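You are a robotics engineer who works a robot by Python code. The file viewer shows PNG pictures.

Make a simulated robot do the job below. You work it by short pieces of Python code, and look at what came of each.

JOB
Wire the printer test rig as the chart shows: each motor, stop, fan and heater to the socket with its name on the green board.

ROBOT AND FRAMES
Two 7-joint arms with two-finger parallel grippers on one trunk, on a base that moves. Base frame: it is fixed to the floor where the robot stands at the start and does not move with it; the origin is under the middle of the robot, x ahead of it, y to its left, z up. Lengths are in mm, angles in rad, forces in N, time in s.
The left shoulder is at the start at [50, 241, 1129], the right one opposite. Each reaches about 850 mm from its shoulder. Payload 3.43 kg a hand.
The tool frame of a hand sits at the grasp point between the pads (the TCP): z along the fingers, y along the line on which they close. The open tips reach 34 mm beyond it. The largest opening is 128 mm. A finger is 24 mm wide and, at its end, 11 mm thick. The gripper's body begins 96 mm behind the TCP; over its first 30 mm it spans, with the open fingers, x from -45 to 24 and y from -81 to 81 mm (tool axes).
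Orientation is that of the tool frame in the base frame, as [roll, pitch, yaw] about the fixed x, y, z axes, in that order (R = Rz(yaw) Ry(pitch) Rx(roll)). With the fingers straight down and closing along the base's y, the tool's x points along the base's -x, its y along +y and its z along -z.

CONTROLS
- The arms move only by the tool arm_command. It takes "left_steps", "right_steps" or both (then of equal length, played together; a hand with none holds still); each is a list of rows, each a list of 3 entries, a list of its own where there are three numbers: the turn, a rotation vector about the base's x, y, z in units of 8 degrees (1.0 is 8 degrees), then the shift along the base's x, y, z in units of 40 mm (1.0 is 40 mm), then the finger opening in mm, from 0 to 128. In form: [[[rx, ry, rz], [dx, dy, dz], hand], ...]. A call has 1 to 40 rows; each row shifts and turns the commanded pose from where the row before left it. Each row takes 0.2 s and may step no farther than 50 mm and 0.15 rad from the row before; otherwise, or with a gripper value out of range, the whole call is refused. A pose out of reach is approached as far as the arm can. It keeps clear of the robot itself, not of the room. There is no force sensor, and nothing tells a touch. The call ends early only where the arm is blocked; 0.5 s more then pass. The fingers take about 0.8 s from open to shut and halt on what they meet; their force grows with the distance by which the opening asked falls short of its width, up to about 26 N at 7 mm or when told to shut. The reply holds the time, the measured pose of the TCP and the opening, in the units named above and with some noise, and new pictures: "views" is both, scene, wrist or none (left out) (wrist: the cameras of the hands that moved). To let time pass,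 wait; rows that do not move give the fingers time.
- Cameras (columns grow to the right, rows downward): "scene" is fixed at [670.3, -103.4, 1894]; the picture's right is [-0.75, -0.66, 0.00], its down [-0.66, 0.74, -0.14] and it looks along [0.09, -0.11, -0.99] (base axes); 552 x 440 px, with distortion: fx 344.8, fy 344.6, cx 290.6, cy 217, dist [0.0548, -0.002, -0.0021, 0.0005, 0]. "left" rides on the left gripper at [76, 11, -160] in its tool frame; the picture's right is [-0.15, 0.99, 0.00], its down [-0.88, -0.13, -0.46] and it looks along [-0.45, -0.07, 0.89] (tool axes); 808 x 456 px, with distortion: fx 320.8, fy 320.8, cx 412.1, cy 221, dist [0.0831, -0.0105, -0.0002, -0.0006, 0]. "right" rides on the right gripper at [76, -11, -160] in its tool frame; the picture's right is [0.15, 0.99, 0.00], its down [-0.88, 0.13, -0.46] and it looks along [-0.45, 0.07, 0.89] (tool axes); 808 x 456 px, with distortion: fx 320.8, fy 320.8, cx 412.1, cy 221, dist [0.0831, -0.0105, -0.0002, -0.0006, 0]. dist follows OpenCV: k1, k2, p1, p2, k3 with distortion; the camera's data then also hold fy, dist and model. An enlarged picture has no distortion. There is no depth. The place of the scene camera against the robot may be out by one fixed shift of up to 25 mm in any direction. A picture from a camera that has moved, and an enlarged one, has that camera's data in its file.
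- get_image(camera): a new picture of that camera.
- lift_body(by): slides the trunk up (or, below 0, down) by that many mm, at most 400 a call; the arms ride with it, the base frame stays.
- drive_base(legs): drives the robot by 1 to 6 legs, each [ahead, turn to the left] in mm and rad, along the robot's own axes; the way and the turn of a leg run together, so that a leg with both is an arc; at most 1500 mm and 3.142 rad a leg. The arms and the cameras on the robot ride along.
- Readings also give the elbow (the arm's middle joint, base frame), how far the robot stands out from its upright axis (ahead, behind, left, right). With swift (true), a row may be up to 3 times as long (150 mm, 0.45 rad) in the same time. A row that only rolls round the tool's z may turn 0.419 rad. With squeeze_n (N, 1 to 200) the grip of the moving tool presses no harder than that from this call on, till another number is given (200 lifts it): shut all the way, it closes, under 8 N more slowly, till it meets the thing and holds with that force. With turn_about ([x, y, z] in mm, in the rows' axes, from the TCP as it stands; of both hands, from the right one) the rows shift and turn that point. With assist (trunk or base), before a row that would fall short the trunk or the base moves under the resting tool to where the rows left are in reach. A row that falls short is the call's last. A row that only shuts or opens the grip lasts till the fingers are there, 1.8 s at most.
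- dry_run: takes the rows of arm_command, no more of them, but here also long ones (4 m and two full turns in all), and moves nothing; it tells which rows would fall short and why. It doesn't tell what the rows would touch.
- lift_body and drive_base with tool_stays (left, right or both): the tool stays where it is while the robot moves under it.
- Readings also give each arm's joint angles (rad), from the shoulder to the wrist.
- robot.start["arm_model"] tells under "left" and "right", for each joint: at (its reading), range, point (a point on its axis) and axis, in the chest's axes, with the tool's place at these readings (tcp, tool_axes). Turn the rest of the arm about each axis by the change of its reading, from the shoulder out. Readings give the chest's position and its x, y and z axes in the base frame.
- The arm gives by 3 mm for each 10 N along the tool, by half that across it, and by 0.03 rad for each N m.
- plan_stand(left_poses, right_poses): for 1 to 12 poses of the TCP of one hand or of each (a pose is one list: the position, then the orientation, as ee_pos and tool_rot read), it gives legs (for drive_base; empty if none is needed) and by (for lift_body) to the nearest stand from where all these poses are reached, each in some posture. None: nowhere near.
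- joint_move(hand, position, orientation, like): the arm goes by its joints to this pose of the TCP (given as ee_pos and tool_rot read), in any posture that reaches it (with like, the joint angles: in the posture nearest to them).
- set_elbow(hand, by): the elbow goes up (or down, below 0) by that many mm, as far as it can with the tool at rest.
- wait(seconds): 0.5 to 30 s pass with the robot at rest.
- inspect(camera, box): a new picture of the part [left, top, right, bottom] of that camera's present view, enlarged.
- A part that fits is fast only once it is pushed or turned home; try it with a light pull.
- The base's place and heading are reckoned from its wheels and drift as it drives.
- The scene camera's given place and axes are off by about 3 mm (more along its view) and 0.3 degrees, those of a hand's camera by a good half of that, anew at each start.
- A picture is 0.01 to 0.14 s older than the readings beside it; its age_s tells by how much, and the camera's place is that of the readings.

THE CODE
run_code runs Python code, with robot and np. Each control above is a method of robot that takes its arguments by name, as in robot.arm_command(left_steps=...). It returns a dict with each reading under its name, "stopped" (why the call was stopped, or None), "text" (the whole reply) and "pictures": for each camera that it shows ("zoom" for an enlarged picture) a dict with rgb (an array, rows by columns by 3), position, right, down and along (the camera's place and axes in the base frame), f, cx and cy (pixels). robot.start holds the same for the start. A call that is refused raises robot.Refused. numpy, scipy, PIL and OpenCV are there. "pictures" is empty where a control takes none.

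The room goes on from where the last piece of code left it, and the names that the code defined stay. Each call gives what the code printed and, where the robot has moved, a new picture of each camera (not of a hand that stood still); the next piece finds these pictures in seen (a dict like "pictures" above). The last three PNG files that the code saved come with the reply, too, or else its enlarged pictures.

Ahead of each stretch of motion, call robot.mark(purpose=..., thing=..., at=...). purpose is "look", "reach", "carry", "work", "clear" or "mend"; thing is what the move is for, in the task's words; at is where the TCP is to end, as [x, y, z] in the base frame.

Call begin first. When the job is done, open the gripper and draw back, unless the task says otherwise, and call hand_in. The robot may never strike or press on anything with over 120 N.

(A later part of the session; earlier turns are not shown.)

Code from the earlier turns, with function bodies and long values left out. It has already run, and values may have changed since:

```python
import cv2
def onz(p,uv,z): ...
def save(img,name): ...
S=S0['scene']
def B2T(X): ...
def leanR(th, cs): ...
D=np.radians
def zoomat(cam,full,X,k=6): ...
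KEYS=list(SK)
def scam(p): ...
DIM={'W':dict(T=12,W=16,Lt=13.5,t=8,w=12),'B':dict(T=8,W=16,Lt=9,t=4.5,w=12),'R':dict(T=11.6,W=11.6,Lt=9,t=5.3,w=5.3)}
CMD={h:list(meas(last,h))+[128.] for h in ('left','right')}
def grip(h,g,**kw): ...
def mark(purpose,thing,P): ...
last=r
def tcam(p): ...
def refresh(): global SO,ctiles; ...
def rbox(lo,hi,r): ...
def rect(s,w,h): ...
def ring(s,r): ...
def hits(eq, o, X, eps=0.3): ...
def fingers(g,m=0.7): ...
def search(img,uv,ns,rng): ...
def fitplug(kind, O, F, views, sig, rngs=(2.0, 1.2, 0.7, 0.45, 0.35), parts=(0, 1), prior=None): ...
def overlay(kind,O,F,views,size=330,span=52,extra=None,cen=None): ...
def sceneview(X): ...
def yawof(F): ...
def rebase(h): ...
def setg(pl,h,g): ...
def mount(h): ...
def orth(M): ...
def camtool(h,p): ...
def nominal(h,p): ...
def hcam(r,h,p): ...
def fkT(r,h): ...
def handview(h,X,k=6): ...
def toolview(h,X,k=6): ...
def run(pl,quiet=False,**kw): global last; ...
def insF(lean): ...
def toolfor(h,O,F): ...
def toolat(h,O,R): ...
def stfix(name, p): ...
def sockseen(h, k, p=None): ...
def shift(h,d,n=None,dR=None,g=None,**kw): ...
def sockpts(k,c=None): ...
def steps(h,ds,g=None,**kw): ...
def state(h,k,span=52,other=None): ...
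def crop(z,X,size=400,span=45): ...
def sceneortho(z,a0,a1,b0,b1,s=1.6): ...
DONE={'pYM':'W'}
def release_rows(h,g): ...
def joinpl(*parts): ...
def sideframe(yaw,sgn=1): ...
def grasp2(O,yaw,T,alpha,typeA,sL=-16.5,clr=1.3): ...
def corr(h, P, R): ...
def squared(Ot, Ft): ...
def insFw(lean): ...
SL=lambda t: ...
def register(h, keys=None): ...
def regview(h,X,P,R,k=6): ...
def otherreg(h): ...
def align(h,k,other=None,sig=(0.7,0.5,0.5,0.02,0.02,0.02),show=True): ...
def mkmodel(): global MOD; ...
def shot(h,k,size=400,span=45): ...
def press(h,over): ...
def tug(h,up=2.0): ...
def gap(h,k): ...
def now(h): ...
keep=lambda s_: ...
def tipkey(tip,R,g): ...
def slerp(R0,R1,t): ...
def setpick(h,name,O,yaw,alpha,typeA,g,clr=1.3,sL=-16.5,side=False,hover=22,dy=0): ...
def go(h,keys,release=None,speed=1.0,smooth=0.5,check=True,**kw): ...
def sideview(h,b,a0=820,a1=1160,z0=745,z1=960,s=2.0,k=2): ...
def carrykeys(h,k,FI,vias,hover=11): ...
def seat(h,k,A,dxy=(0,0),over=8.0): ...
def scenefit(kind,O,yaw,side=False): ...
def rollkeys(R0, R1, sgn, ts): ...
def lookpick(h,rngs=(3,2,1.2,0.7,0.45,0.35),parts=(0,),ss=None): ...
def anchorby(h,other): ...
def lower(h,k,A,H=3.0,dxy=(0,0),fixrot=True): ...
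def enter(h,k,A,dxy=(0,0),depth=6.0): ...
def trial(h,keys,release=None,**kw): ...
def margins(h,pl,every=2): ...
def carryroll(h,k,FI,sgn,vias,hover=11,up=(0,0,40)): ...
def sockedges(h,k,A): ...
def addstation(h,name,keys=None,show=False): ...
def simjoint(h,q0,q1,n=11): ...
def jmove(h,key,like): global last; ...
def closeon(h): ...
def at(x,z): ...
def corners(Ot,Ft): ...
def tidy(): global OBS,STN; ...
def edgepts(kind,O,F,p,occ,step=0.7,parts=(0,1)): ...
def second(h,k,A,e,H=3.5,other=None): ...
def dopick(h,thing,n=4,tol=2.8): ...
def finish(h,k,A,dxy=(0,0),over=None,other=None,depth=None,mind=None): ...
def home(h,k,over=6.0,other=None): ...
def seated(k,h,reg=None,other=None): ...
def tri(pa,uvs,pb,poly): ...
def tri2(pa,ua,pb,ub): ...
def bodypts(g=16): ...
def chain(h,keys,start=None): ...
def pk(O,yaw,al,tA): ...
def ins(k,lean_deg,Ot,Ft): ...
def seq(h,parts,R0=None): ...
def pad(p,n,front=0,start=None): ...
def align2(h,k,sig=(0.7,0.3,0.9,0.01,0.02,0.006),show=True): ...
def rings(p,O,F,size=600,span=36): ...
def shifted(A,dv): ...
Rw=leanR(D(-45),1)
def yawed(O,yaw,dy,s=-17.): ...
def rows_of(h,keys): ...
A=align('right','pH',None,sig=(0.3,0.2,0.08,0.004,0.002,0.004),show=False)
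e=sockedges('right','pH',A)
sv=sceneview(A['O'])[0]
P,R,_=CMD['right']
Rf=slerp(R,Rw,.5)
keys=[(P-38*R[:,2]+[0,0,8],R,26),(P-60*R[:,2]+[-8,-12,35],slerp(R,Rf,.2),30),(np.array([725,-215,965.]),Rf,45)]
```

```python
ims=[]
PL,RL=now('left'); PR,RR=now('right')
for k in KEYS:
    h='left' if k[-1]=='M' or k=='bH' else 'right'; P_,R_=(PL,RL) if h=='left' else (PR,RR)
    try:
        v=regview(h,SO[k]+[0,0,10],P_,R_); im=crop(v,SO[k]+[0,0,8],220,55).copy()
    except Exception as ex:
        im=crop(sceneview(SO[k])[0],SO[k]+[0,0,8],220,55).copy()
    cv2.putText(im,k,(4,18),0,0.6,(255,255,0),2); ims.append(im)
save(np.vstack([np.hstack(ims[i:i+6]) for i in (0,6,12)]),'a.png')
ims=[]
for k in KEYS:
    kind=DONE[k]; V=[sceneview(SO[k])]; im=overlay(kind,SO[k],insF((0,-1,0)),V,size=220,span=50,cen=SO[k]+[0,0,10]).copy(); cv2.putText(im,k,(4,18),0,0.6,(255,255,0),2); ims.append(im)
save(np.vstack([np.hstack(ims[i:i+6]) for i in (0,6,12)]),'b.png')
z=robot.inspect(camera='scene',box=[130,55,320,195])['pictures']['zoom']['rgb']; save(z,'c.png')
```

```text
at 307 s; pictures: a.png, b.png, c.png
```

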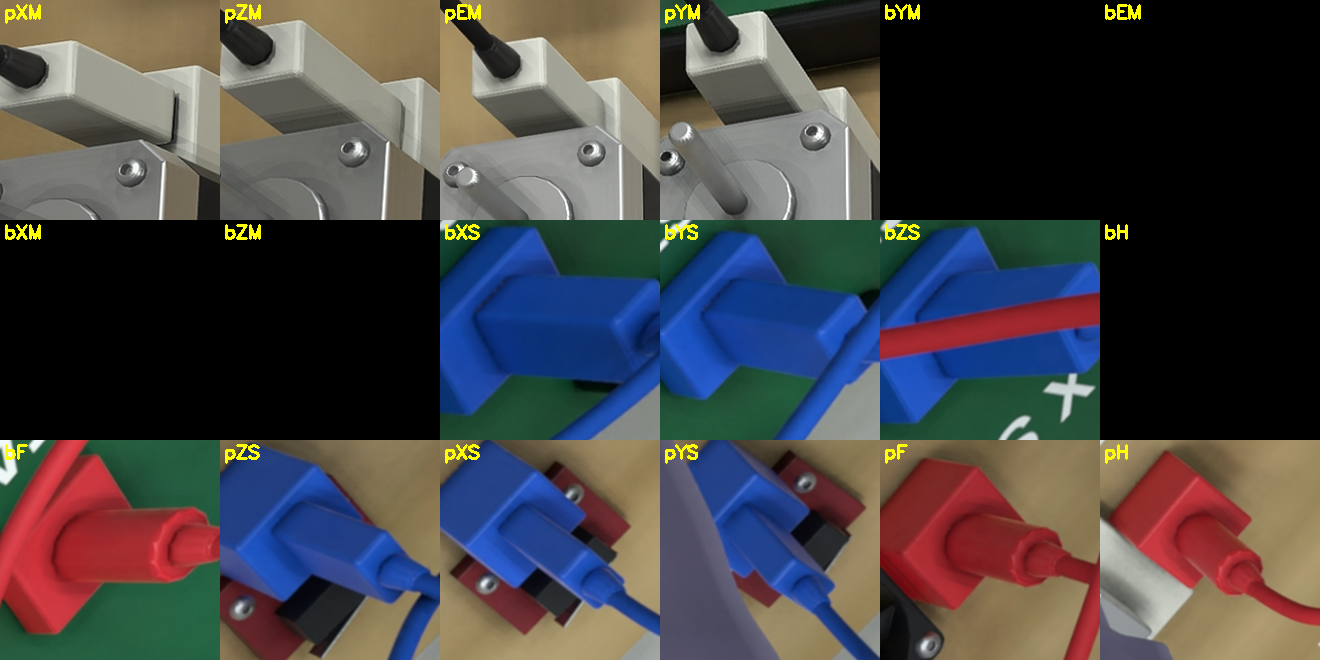

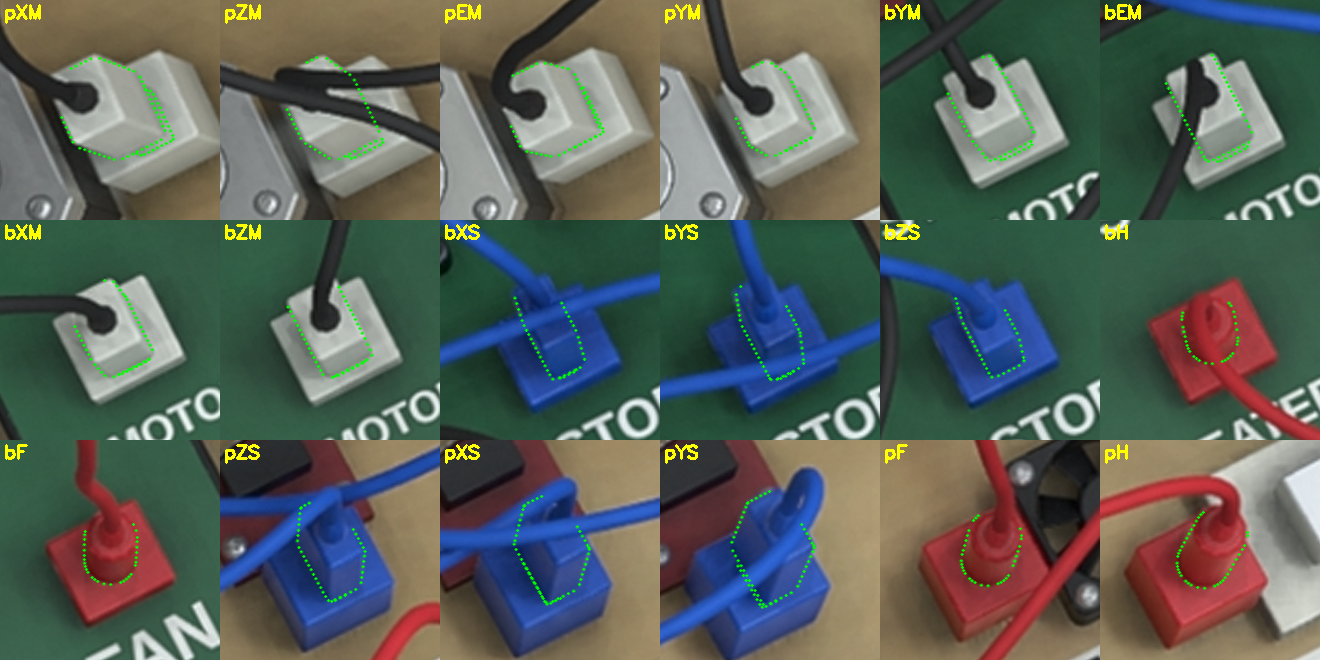

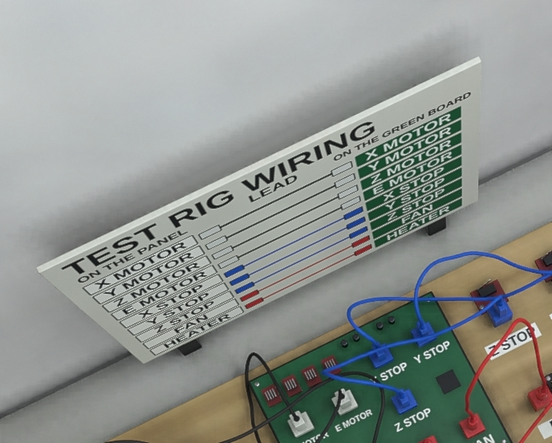

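```python
ims=[]
for k in ('pXM','pZM','pEM','pYM'):
    v=regview('left',SO[k]+[0,0,10],PL,RL)
    O3,F3,inf=fitplug('W',SO[k],insF((0,-1,0)),[(v,[]),sceneview(SO[k])],[1.5,.6,.6,.02,.02,.02],parts=(0,),rngs=(1.5,1.0,0.6,0.4))
    print(k,'seat',O3-SO[k],'tilt',np.degrees(F3[:2,0]),inf['q'],np.round(inf['sd'],2))
    if k in ('pXM','pZM'): ims.append(crop(v,SO[k]+[-3,0,3],600,30))
save(np.hstack(ims),'a.png')
save(np.hstack([crop(sceneview(SO[k])[0],SO[k]+[0,0,5],500,40) for k in ('pXM','pEM')]),'b.png')
```

```text
pXM seat [-0.11 -0.42  1.01] tilt [-0.96  0.39] [0.64, 0.45] [0.15 0.2  0.13 0.01 0.01 0.01]
pZM seat [-0.2  -0.24 -0.23] tilt [-0.42  0.92] [0.65, 0.34] [0.15 0.17 0.18 0.01 0.01 0.01]
pEM seat [-0.07 -0.36 -0.25] tilt [-0.31  0.2 ] [0.71, 0.44] [0.18 0.13 0.13 0.01 0.01 0.01]
pYM seat [-0.19 -0.42  0.02] tilt [-0.01  0.37] [0.65, 0.49] [0.12 0.11 0.15 0.01 0.01 0.01]
at 307 s; pictures: a.png, b.png
```

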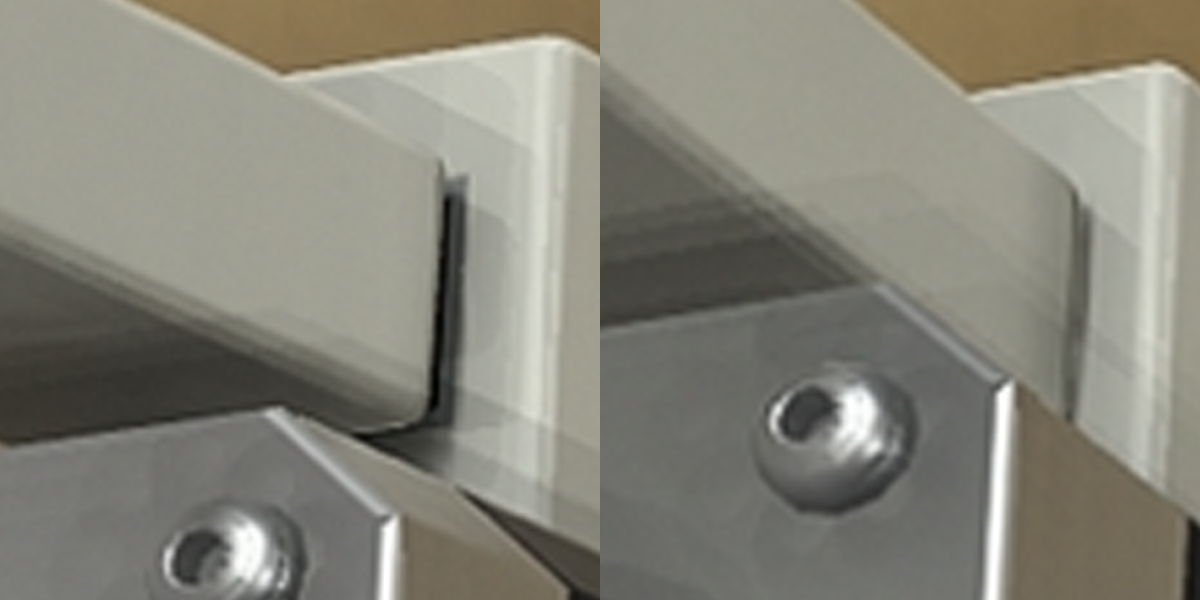

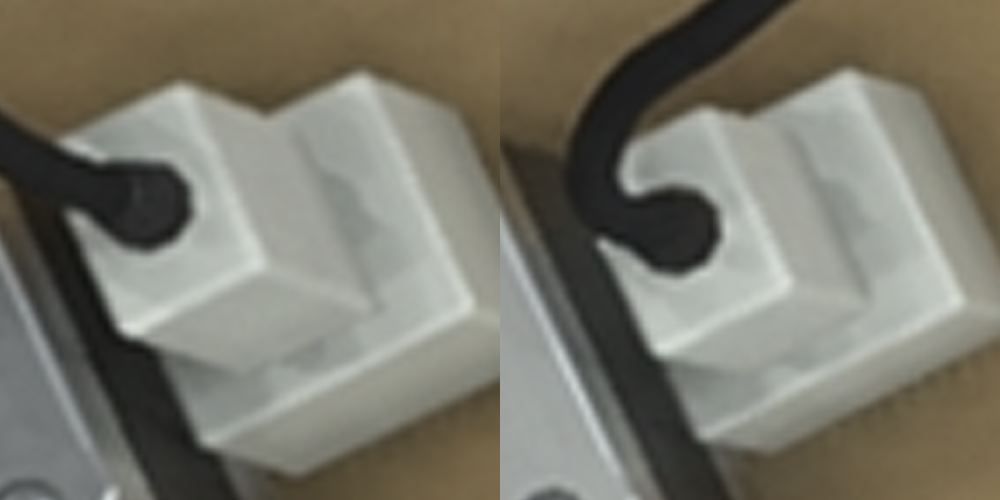

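```python
for k in ('bXS','bYS','bZS','pZS','pXS','pYS','bF','pF','pH'):
    v=regview('right',SO[k]+[0,0,10],PR,RR)
    O3,F3,inf=fitplug(DONE[k],SO[k],insF((0,-1,0)),[(v,[]),sceneview(SO[k])],[1.5,.6,.6,.02,.02,.02],parts=(0,),rngs=(1.5,1.0,0.6,0.4))
    print(k,'seat',O3-SO[k],'tilt',np.round(np.degrees(F3[:2,0]),1),inf['q'])
print(SO['pXM'],DIM['W'],MOD['W'][0].min(0),MOD['W'][0].max(0))
th=D(27); Rp=leanR(th,-1)
low=SO['pXM']+[0,2.0,13.0]; Pp=low+11.75*Rp[:,0]-34*Rp[:,2]; print(Pp)
Rv=leanR(D(45),-1)
print(chain('left',[(np.array([800,480,960.]),Rv,28),(Pp-70*Rp[:,2],Rp,28),(Pp,Rp,28),(Pp-[0,0,9],Rp,0),(Pp-70*Rp[:,2],Rp,28),(np.array([760,480,960.]),Rv,28)]))
pl=regview('left',[989,440,850],PL,RL,k=2.5); ps=tcam(scam(zoomat('scene',tcam(scam(S)),np.array([990,420,850.]))))
save(pl['rgb'],'a.png'); save(ps['rgb'],'b.png')
```

```text
bXS seat [-0.07  0.21 -0.53] tilt [ 0.4 -1.3] [0.61, 0.31]
bYS seat [-0.72  0.06 -0.14] tilt [-1.3 -1.9] [0.75, 0.2]
bZS seat [-0.75  0.26  0.08] tilt [-0.8 -2.4] [0.81, 0.2]
pZS seat [-0.57  0.39 -0.5 ] tilt [-0.  -1.4] [0.65, 0.24]
pXS seat [-0.2   0.26 -0.95] tilt [ 0.2 -0.4] [0.84, 0.22]
pYS seat [-0.13  0.27 -1.21] tilt [-0.2  0.3] [0.71, 0.38]
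bF seat [-0.65  0.31 -0.23] tilt [-1.2 -0. ] [0.57, 0.27]
pF seat [-0.72  0.65 -0.52] tilt [0.2 0.6] [0.91, 0.19]
pH seat [-0.4   0.54 -0.88] tilt [-0.4  0.3] [0.86, 0.32]
[999.38 443.21 781.2 ] {'T': 12, 'W': 16, 'Lt': 13, 't': 8, 'w': 12} [-24.  -8.  -6.] [0. 8. 6.]
[999.38 450.18 829.83]
every row is in reach
at 307 s; pictures: scene, a.png, b.png
```

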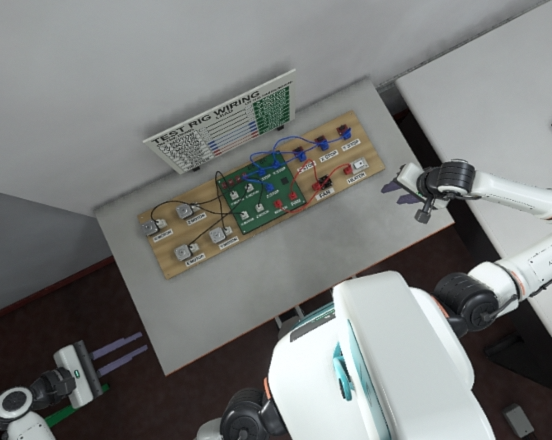

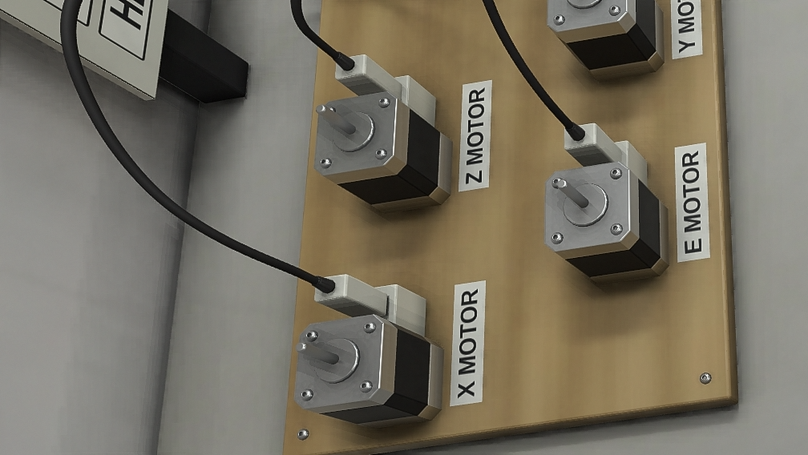

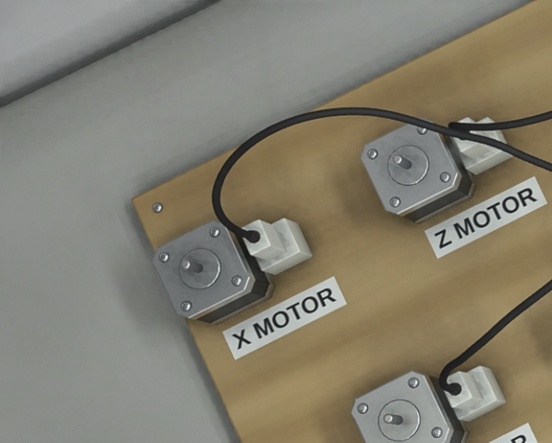

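```python
print('screw',tri2(ps,(237,281),pl,(370,327)),tri2(ps,(215,231),pl,(312,335)),'shaft',tri2(ps,(185,264),pl,(303,346)))
tri(ps,[(250,236),(230,228),(218,210),(217,185),(228,162),(255,137),(300,118),(350,111)],pl,[(328,285),(290,270),(240,248),(190,222),(150,190),(110,140),(82,90),(70,40),(70,0)])
for z in (795,797,799): print(z,onz(ps,(244,240),z),onz(ps,(255,282),z),onz(pl,(372,315),z),onz(pl,(318,323),z))
print(np.round(Pp+bodypts()@Rp.T))
```

```text
screw (array([984.33, 462.24, 799.68]), np.float64(0.035983835982566985)) (array([1013.95,  461.87,  799.31]), np.float64(0.3734882852419936)) shaft (array([999.34, 476.87, 818.6 ]), np.float64(1.1926108526525743))
(250, 236) 0.0 [999. 443. 813.] [318. 281.]
(230, 228) 0.1 [1000.  443.  838.] [264. 258.]
(218, 210) 0.0 [986. 422. 917.] [82. 90.]
(217, 185) 0.0 [1011.  429.  876.] [146. 185.]
(228, 162) 0.0 [1020.  421.  871.] [140. 177.]
(255, 137) 0.0 [1017.  397.  897.] [80. 82.]
(300, 118) 0.0 [1012.  372.  907.] [70.  2.]
(350, 111) 14.4 [1065.  388.  725.] [328. 285.]
795 [1003.88  451.49  795.  ] [980.82 455.42 795.  ] [987.95 453.79 795.  ] [1015.28  453.76  795.  ]
797 [1003.28  450.92  797.  ] [980.27 454.85 797.  ] [986.12 454.87 797.  ] [1013.28  454.84  797.  ]
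799 [1002.68  450.35  799.  ] [979.71 454.27 799.  ] [984.29 455.95 799.  ] [1011.29  455.92  799.  ]
[[1080.  534.  895.]
 [1080.  547.  922.]
 [ 918.  534.  895.]
 [ 918.  547.  922.]
 [1080.  472.  926.]
 [1080.  486.  953.]
 [ 918.  472.  926.]
 [ 918.  486.  953.]]
at 307 s; pictures: none, as the robot has not moved
```

```python
mark('mend','X MOTOR plug, to press it fully home',Pp)
go('left',[(np.array([830,490,935.]),leanR(D(45),-1),30)])
PL,RL=now('left'); ims=[]
for k in ('bXM','bZM','bYM','bEM','bH','pXM','pZM','pYM','pEM'):
    try:
        v=regview('left',SO[k]+[0,0,10],PL,RL)
        O3,F3,inf=fitplug(DONE[k],SO[k],insF((0,-1,0)),[(v,[]),sceneview(SO[k])],[1.5,.6,.6,.02,.02,.02],parts=(0,),rngs=(1.5,1.0,0.6,0.4))
        print(k,'seat',O3-SO[k],'tilt',np.round(np.degrees(F3[:2,0]),1),inf['q']); im=crop(v,SO[k]+[0,0,5],400,42).copy(); cv2.putText(im,k,(4,18),0,0.6,(255,255,0),2); ims.append(im)
    except Exception as ex: print(k,ex)
save(np.vstack([np.hstack(ims[:3]),np.hstack(ims[3:6])]),'a.png')
```

```text
left t 308.6 n 6 tcp [829.94 489.97 935.42] err [-0.06 -0.03  0.42] ee [ 0.35 -0.7   0.4 ] mrad [-0.3 -3.  -2.9] g 29.7 q [ 1.48  1.38 -1.72  1.4   2.4  -1.4   1.41] zc 1181.0
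bXM seat [-0.66 -0.74  0.24] tilt [ 0.4 -0.6] [0.9, 0.38]
bZM seat [-0.15 -0.35 -0.59] tilt [-0.7 -0.1] [0.34, 0.69]
bYM seat [-0.52 -0.61  0.31] tilt [0.  0.1] [0.69, 0.42]
bEM seat [-0.47 -0.35  0.36] tilt [0.5 0.1] [0.56, 0.47]
bH seat [-0.23 -0.   -0.25] tilt [0.1 0.4] [0.0, 0.65]
pXM seat [-0.27 -0.93  0.79] tilt [ 0.3 -0.3] [0.97, 0.29]
pZM seat [-0.72 -0.69 -0.11] tilt [-0.2 -0.2] [0.76, 0.18]
pYM seat [-0.64 -0.43  0.19] tilt [-0.   0.5] [0.65, 0.43]
pEM seat [-0.81 -0.46  0.36] tilt [ 0.1 -0.3] [0.76, 0.3]
at 309 s; pictures: scene, left, a.png
```

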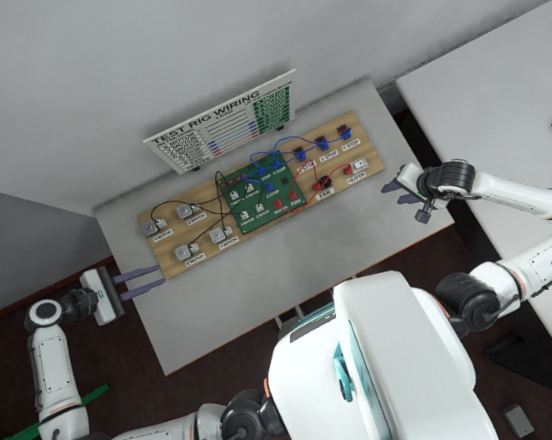

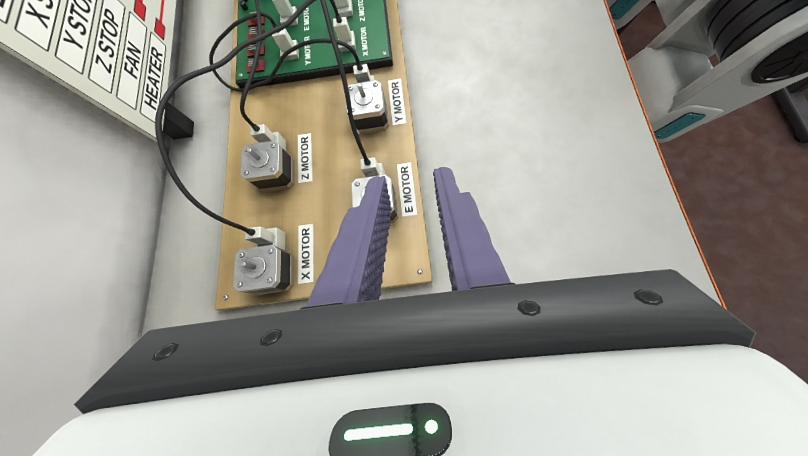

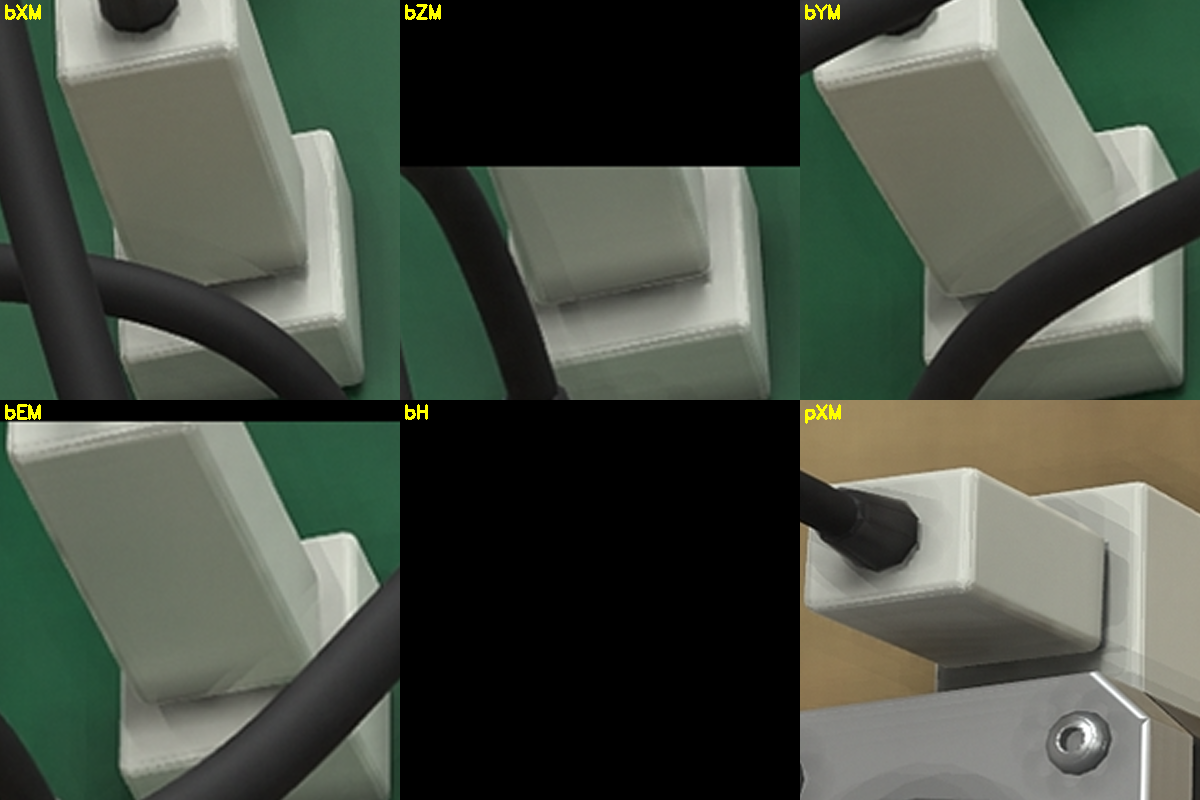

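```python
mark('mend','X MOTOR plug, to press it fully home',Pp)
go('left',[(Pp-75*Rp[:,2]+[-12,0,0],slerp(CMD['left'][1],Rp,.9),30),(Pp-45*Rp[:,2],Rp,30),(Pp-22*Rp[:,2],Rp,30)],speed=.8)
P,R=now('left'); occ=[P+f@R.T for f in fingers(last['left_gripper_width'])]
V=[(regview('left',SO['pXM']+[0,0,14],P,R),occ)]
O3,F3,inf=fitplug('W',SO['pXM']+[0,0,1],insF((0,-1,0)),V,[.3,2,2,.005,.005,.005],parts=(0,),rngs=(2.5,1.5,1.0,0.6,0.4))
print('plug as the hand sees it',O3-SO['pXM'],inf['q'])
save(overlay('W',O3,F3,V,size=600,span=70,cen=SO['pXM']+[0,0,16]),'a.png')
```

```text
left t 310.6 n 8 tcp [999.45 461.1  848.76] err [ 0.07  0.94 -0.68] ee [-0.18  0.62 -0.34] mrad [-4.9  2.5 -2. ] g 29.7 q [ 1.39  0.66 -1.73  0.55  2.21 -1.4   1.35] zc 1182.5
plug as the hand sees it [-0.35 -2.41  1.03] [0.77]
at 311 s; pictures: scene, left, a.png
```

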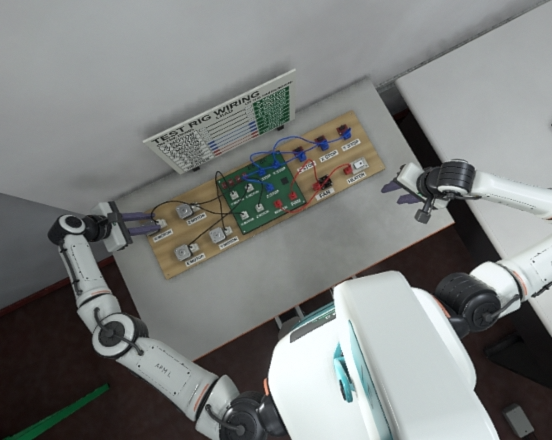

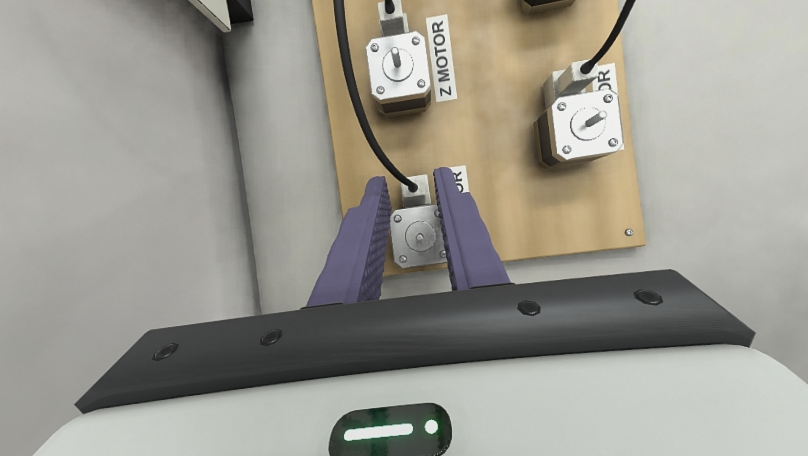

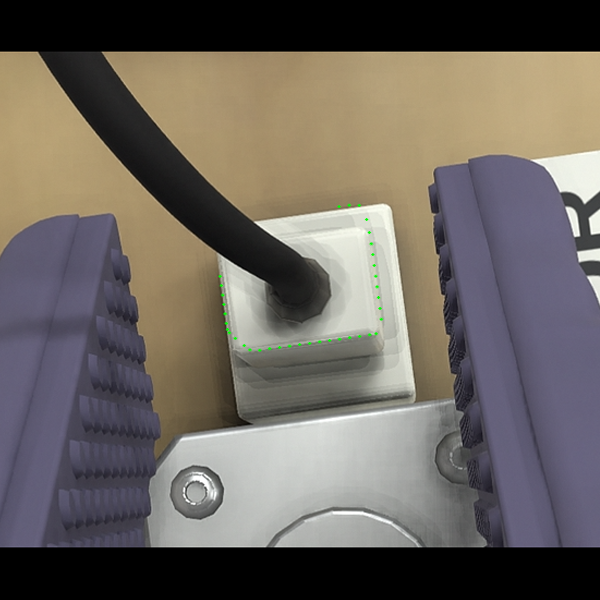

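```python
h='left'; err=P-CMD[h][0]
tgt=Pp+[-0.35-err[0],-0.6,0.3]
mark('mend','X MOTOR plug, to press it fully home',tgt)
go(h,[(tgt,Rp,28)],speed=.35)
grip(h,0)
P0,R0_=now(h); z0=CMD[h][0][2]
def topview():
    P,R=now('left'); return crop(regview('left',SO['pXM']+[0,0,14],P,R),SO['pXM']+[0,0,14],440,60)
im1=topview()
mark('work','press the X MOTOR plug home',CMD[h][0]-[0,0,7.5])
steps(h,[[0,0,-2.5]]*3)
P1,R1_=now(h); print('tip moved',(P1+30*R1_[:,2])-(P0+30*R0_[:,2]))
save(np.hstack([im1,topview()]),'a.png')
```

```text
left t 311.7 n 3 tcp [999.6  449.72 830.64] err [0.64 0.15 0.5 ] ee [ 1.52 -0.52  0.87] mrad [-3.8  3.8 -1.5] g 28.6 q [ 1.35  0.64 -1.72  0.55  2.2  -1.36  1.35] zc 1182.5
left t 313.1 n 1 tcp [1000.1   449.57  829.79] err [ 1.13 -0.01 -0.34] ee [ 1.18 -0.75  0.97] mrad [-1.4 -5.1  0.4] g 15.1 q [ 1.36  0.66 -1.72  0.58  2.2  -1.34  1.36] zc 1182.5
left t 313.8 n 3 tcp [999.22 450.6  829.  ] err [0.25 1.02 6.37] ee [0.49 1.34 7.17] mrad [-6.6 -4.6 -1.1] g 15.1 q [ 1.35  0.64 -1.71  0.55  2.2  -1.35  1.34] zc 1181.9
tip moved [-0.91  0.89 -0.72]
at 314 s; pictures: scene, left, a.png
```

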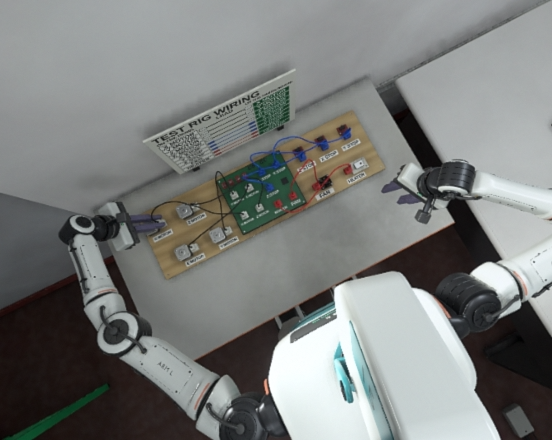

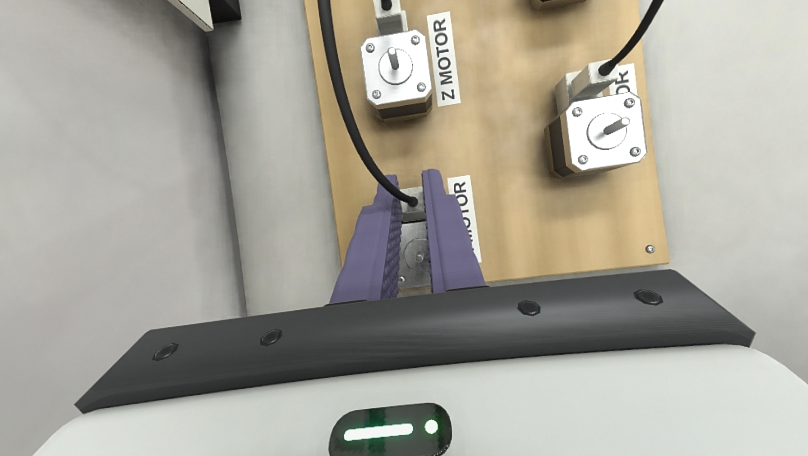

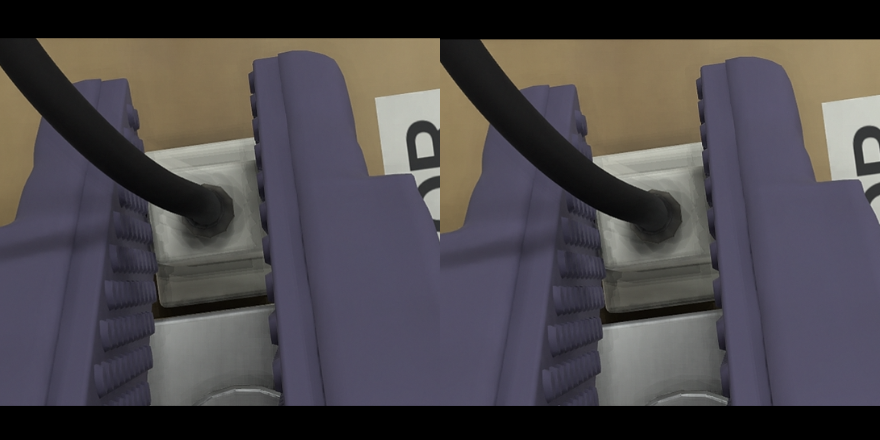

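```python
def avgtip(h,n=12):
    T_=[]
    for i in range(n):
        p_=robot.get_image(camera=h)['pictures'][h]; c=B2T(np.array(p_['position'])); r_,d2,al=[B2T(np.array(p_[k_])) for k_ in ('right','down','along')]
        T_.append(c+al*205+d2*(-12))
    T_=np.array(T_); return T_.mean(0),T_.std(0),p_['rgb']
tp,sd,imP=avgtip('left'); print('pressed',tp,sd)
mark('work','light pull on the X MOTOR plug',[CMD[h][0][0],CMD[h][0][1],z0+1.2])
dz=z0+1.2-CMD[h][0][2]; steps(h,[[0,0,dz/2]]*2)
tq,sd,imQ=avgtip('left'); print('pulled',tq,sd,'rise',tq-tp)
save(topview(),'a.png')
```

```text
pressed [1000.3   442.71  801.43] [0. 0. 0.]
left t 314.4 n 2 tcp [998.54 450.48 829.07] err [-0.43  0.91 -2.27] ee [ 0.69  1.09 -1.43] mrad [-1.7 -1.3 -2.1] g 15.1 q [ 1.35  0.65 -1.71  0.57  2.19 -1.35  1.36] zc 1181.7
pulled [998.81 442.83 801.43] [0. 0. 0.] rise [-1.49  0.12  0.01]
at 314 s; pictures: scene, a.png
```

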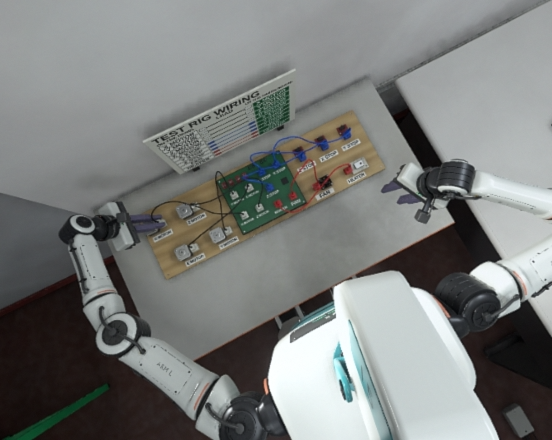

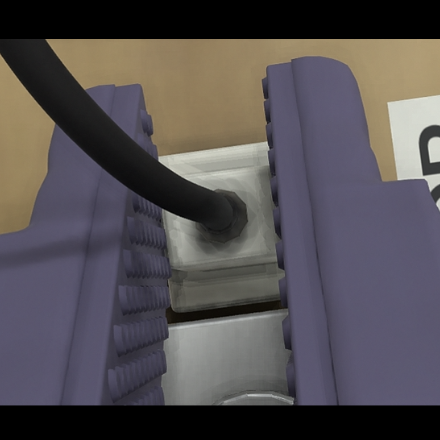

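```python
P,R,_=CMD['left']; Rl=leanR(D(40),-1)
keys=[(P-45*R[:,2],R,30),(P-80*R[:,2]+[-25,0,0],R,34),(np.array([700,560,945.]),Rl,45)]
mark('clear','let go of the X MOTOR plug and draw back',keys[-1][0])
go('left',keys,release=30)
PL,RL=now('left'); ims=[]
for k in ('pXM','pZM','pEM','pYM'):
    v=regview('left',SO[k]+[0,0,10],PL,RL)
    O3,F3,inf=fitplug('W',SO[k],insF((0,-1,0)),[(v,[]),sceneview(SO[k])],[1.5,.6,.6,.02,.02,.02],parts=(0,),rngs=(1.5,1.0,0.6,0.4))
    print(k,'seat',O3-SO[k],'tilt',np.degrees(F3[:2,0]),inf['q'])
    if k in ('pXM','pZM'): ims.append(crop(v,SO[k]+[-3,0,3],600,30))
save(np.hstack(ims),'a.png'); save(sceneortho(754,790,1120,-330,560,1.5),'b.png')
```

```text
left t 317.9 n 11 tcp [699.8  558.74 945.7 ] err [-0.2  -1.26  0.7 ] ee [-0.4  -1.04  1.  ] mrad [0.8 1.4 3.4] g 45.0 q [ 1.58  1.81 -1.73  1.66  2.24 -1.55  1.36] zc 1176.8
pXM seat [-0.17 -0.87  1.14] tilt [-0.24 -0.05] [0.84, 0.56]
pZM seat [ 0.38 -0.41  0.91] tilt [0.34 0.41] [0.56, 0.34]
pEM seat [ 0.18 -0.58  1.37] tilt [-0.61 -0.05] [0.76, 0.46]
pYM seat [ 0.51 -0.26 -0.83] tilt [0.2 0.4] [0.46, 0.71]
at 318 s; pictures: scene, left, a.png, b.png
```

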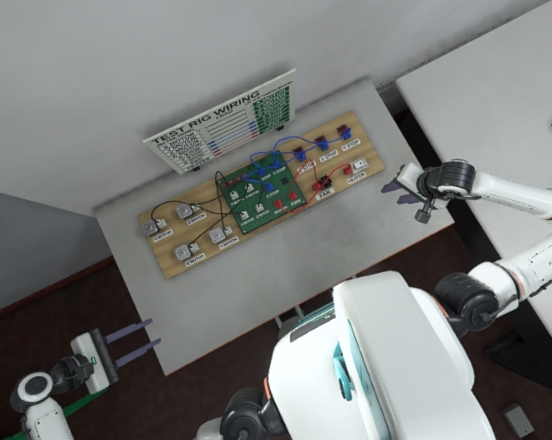

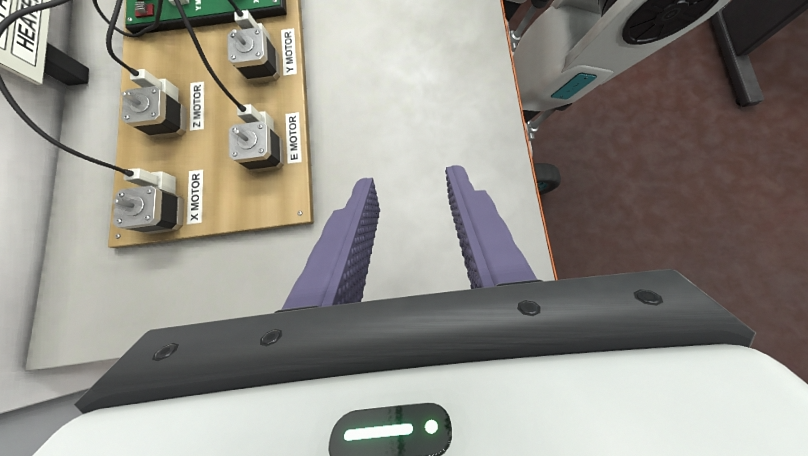

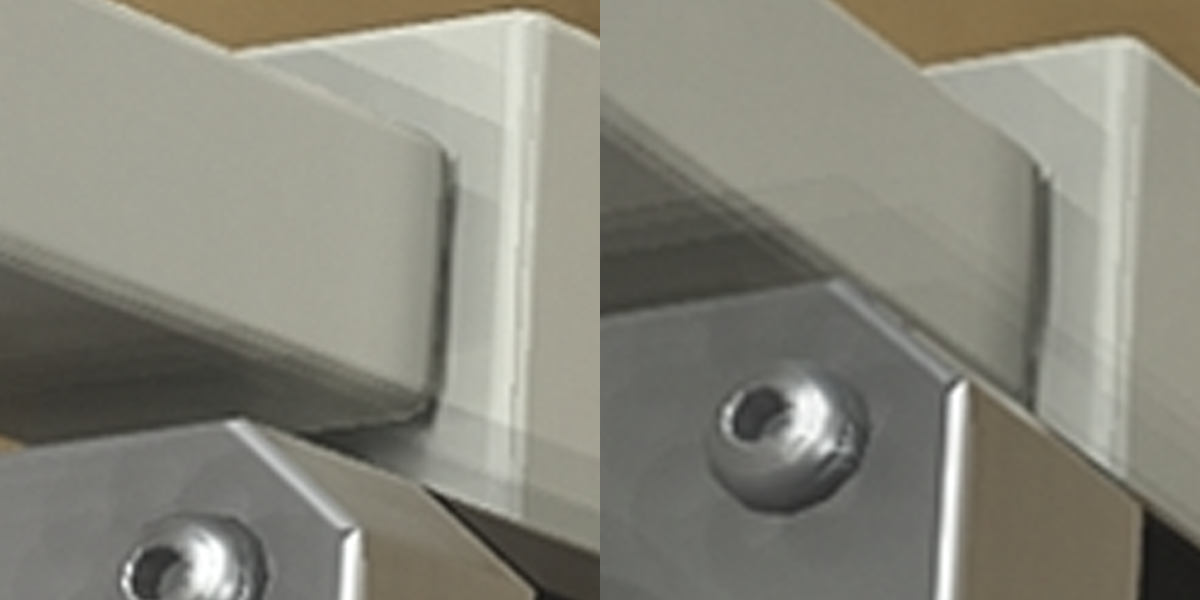

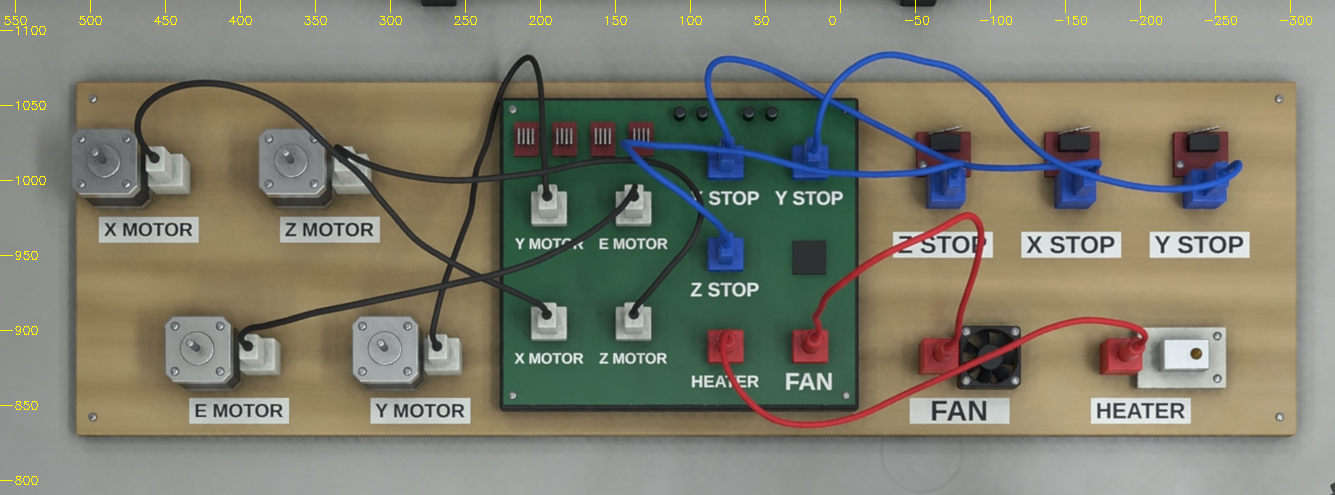

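Request:
hand_in()

```text
Handed in.
```

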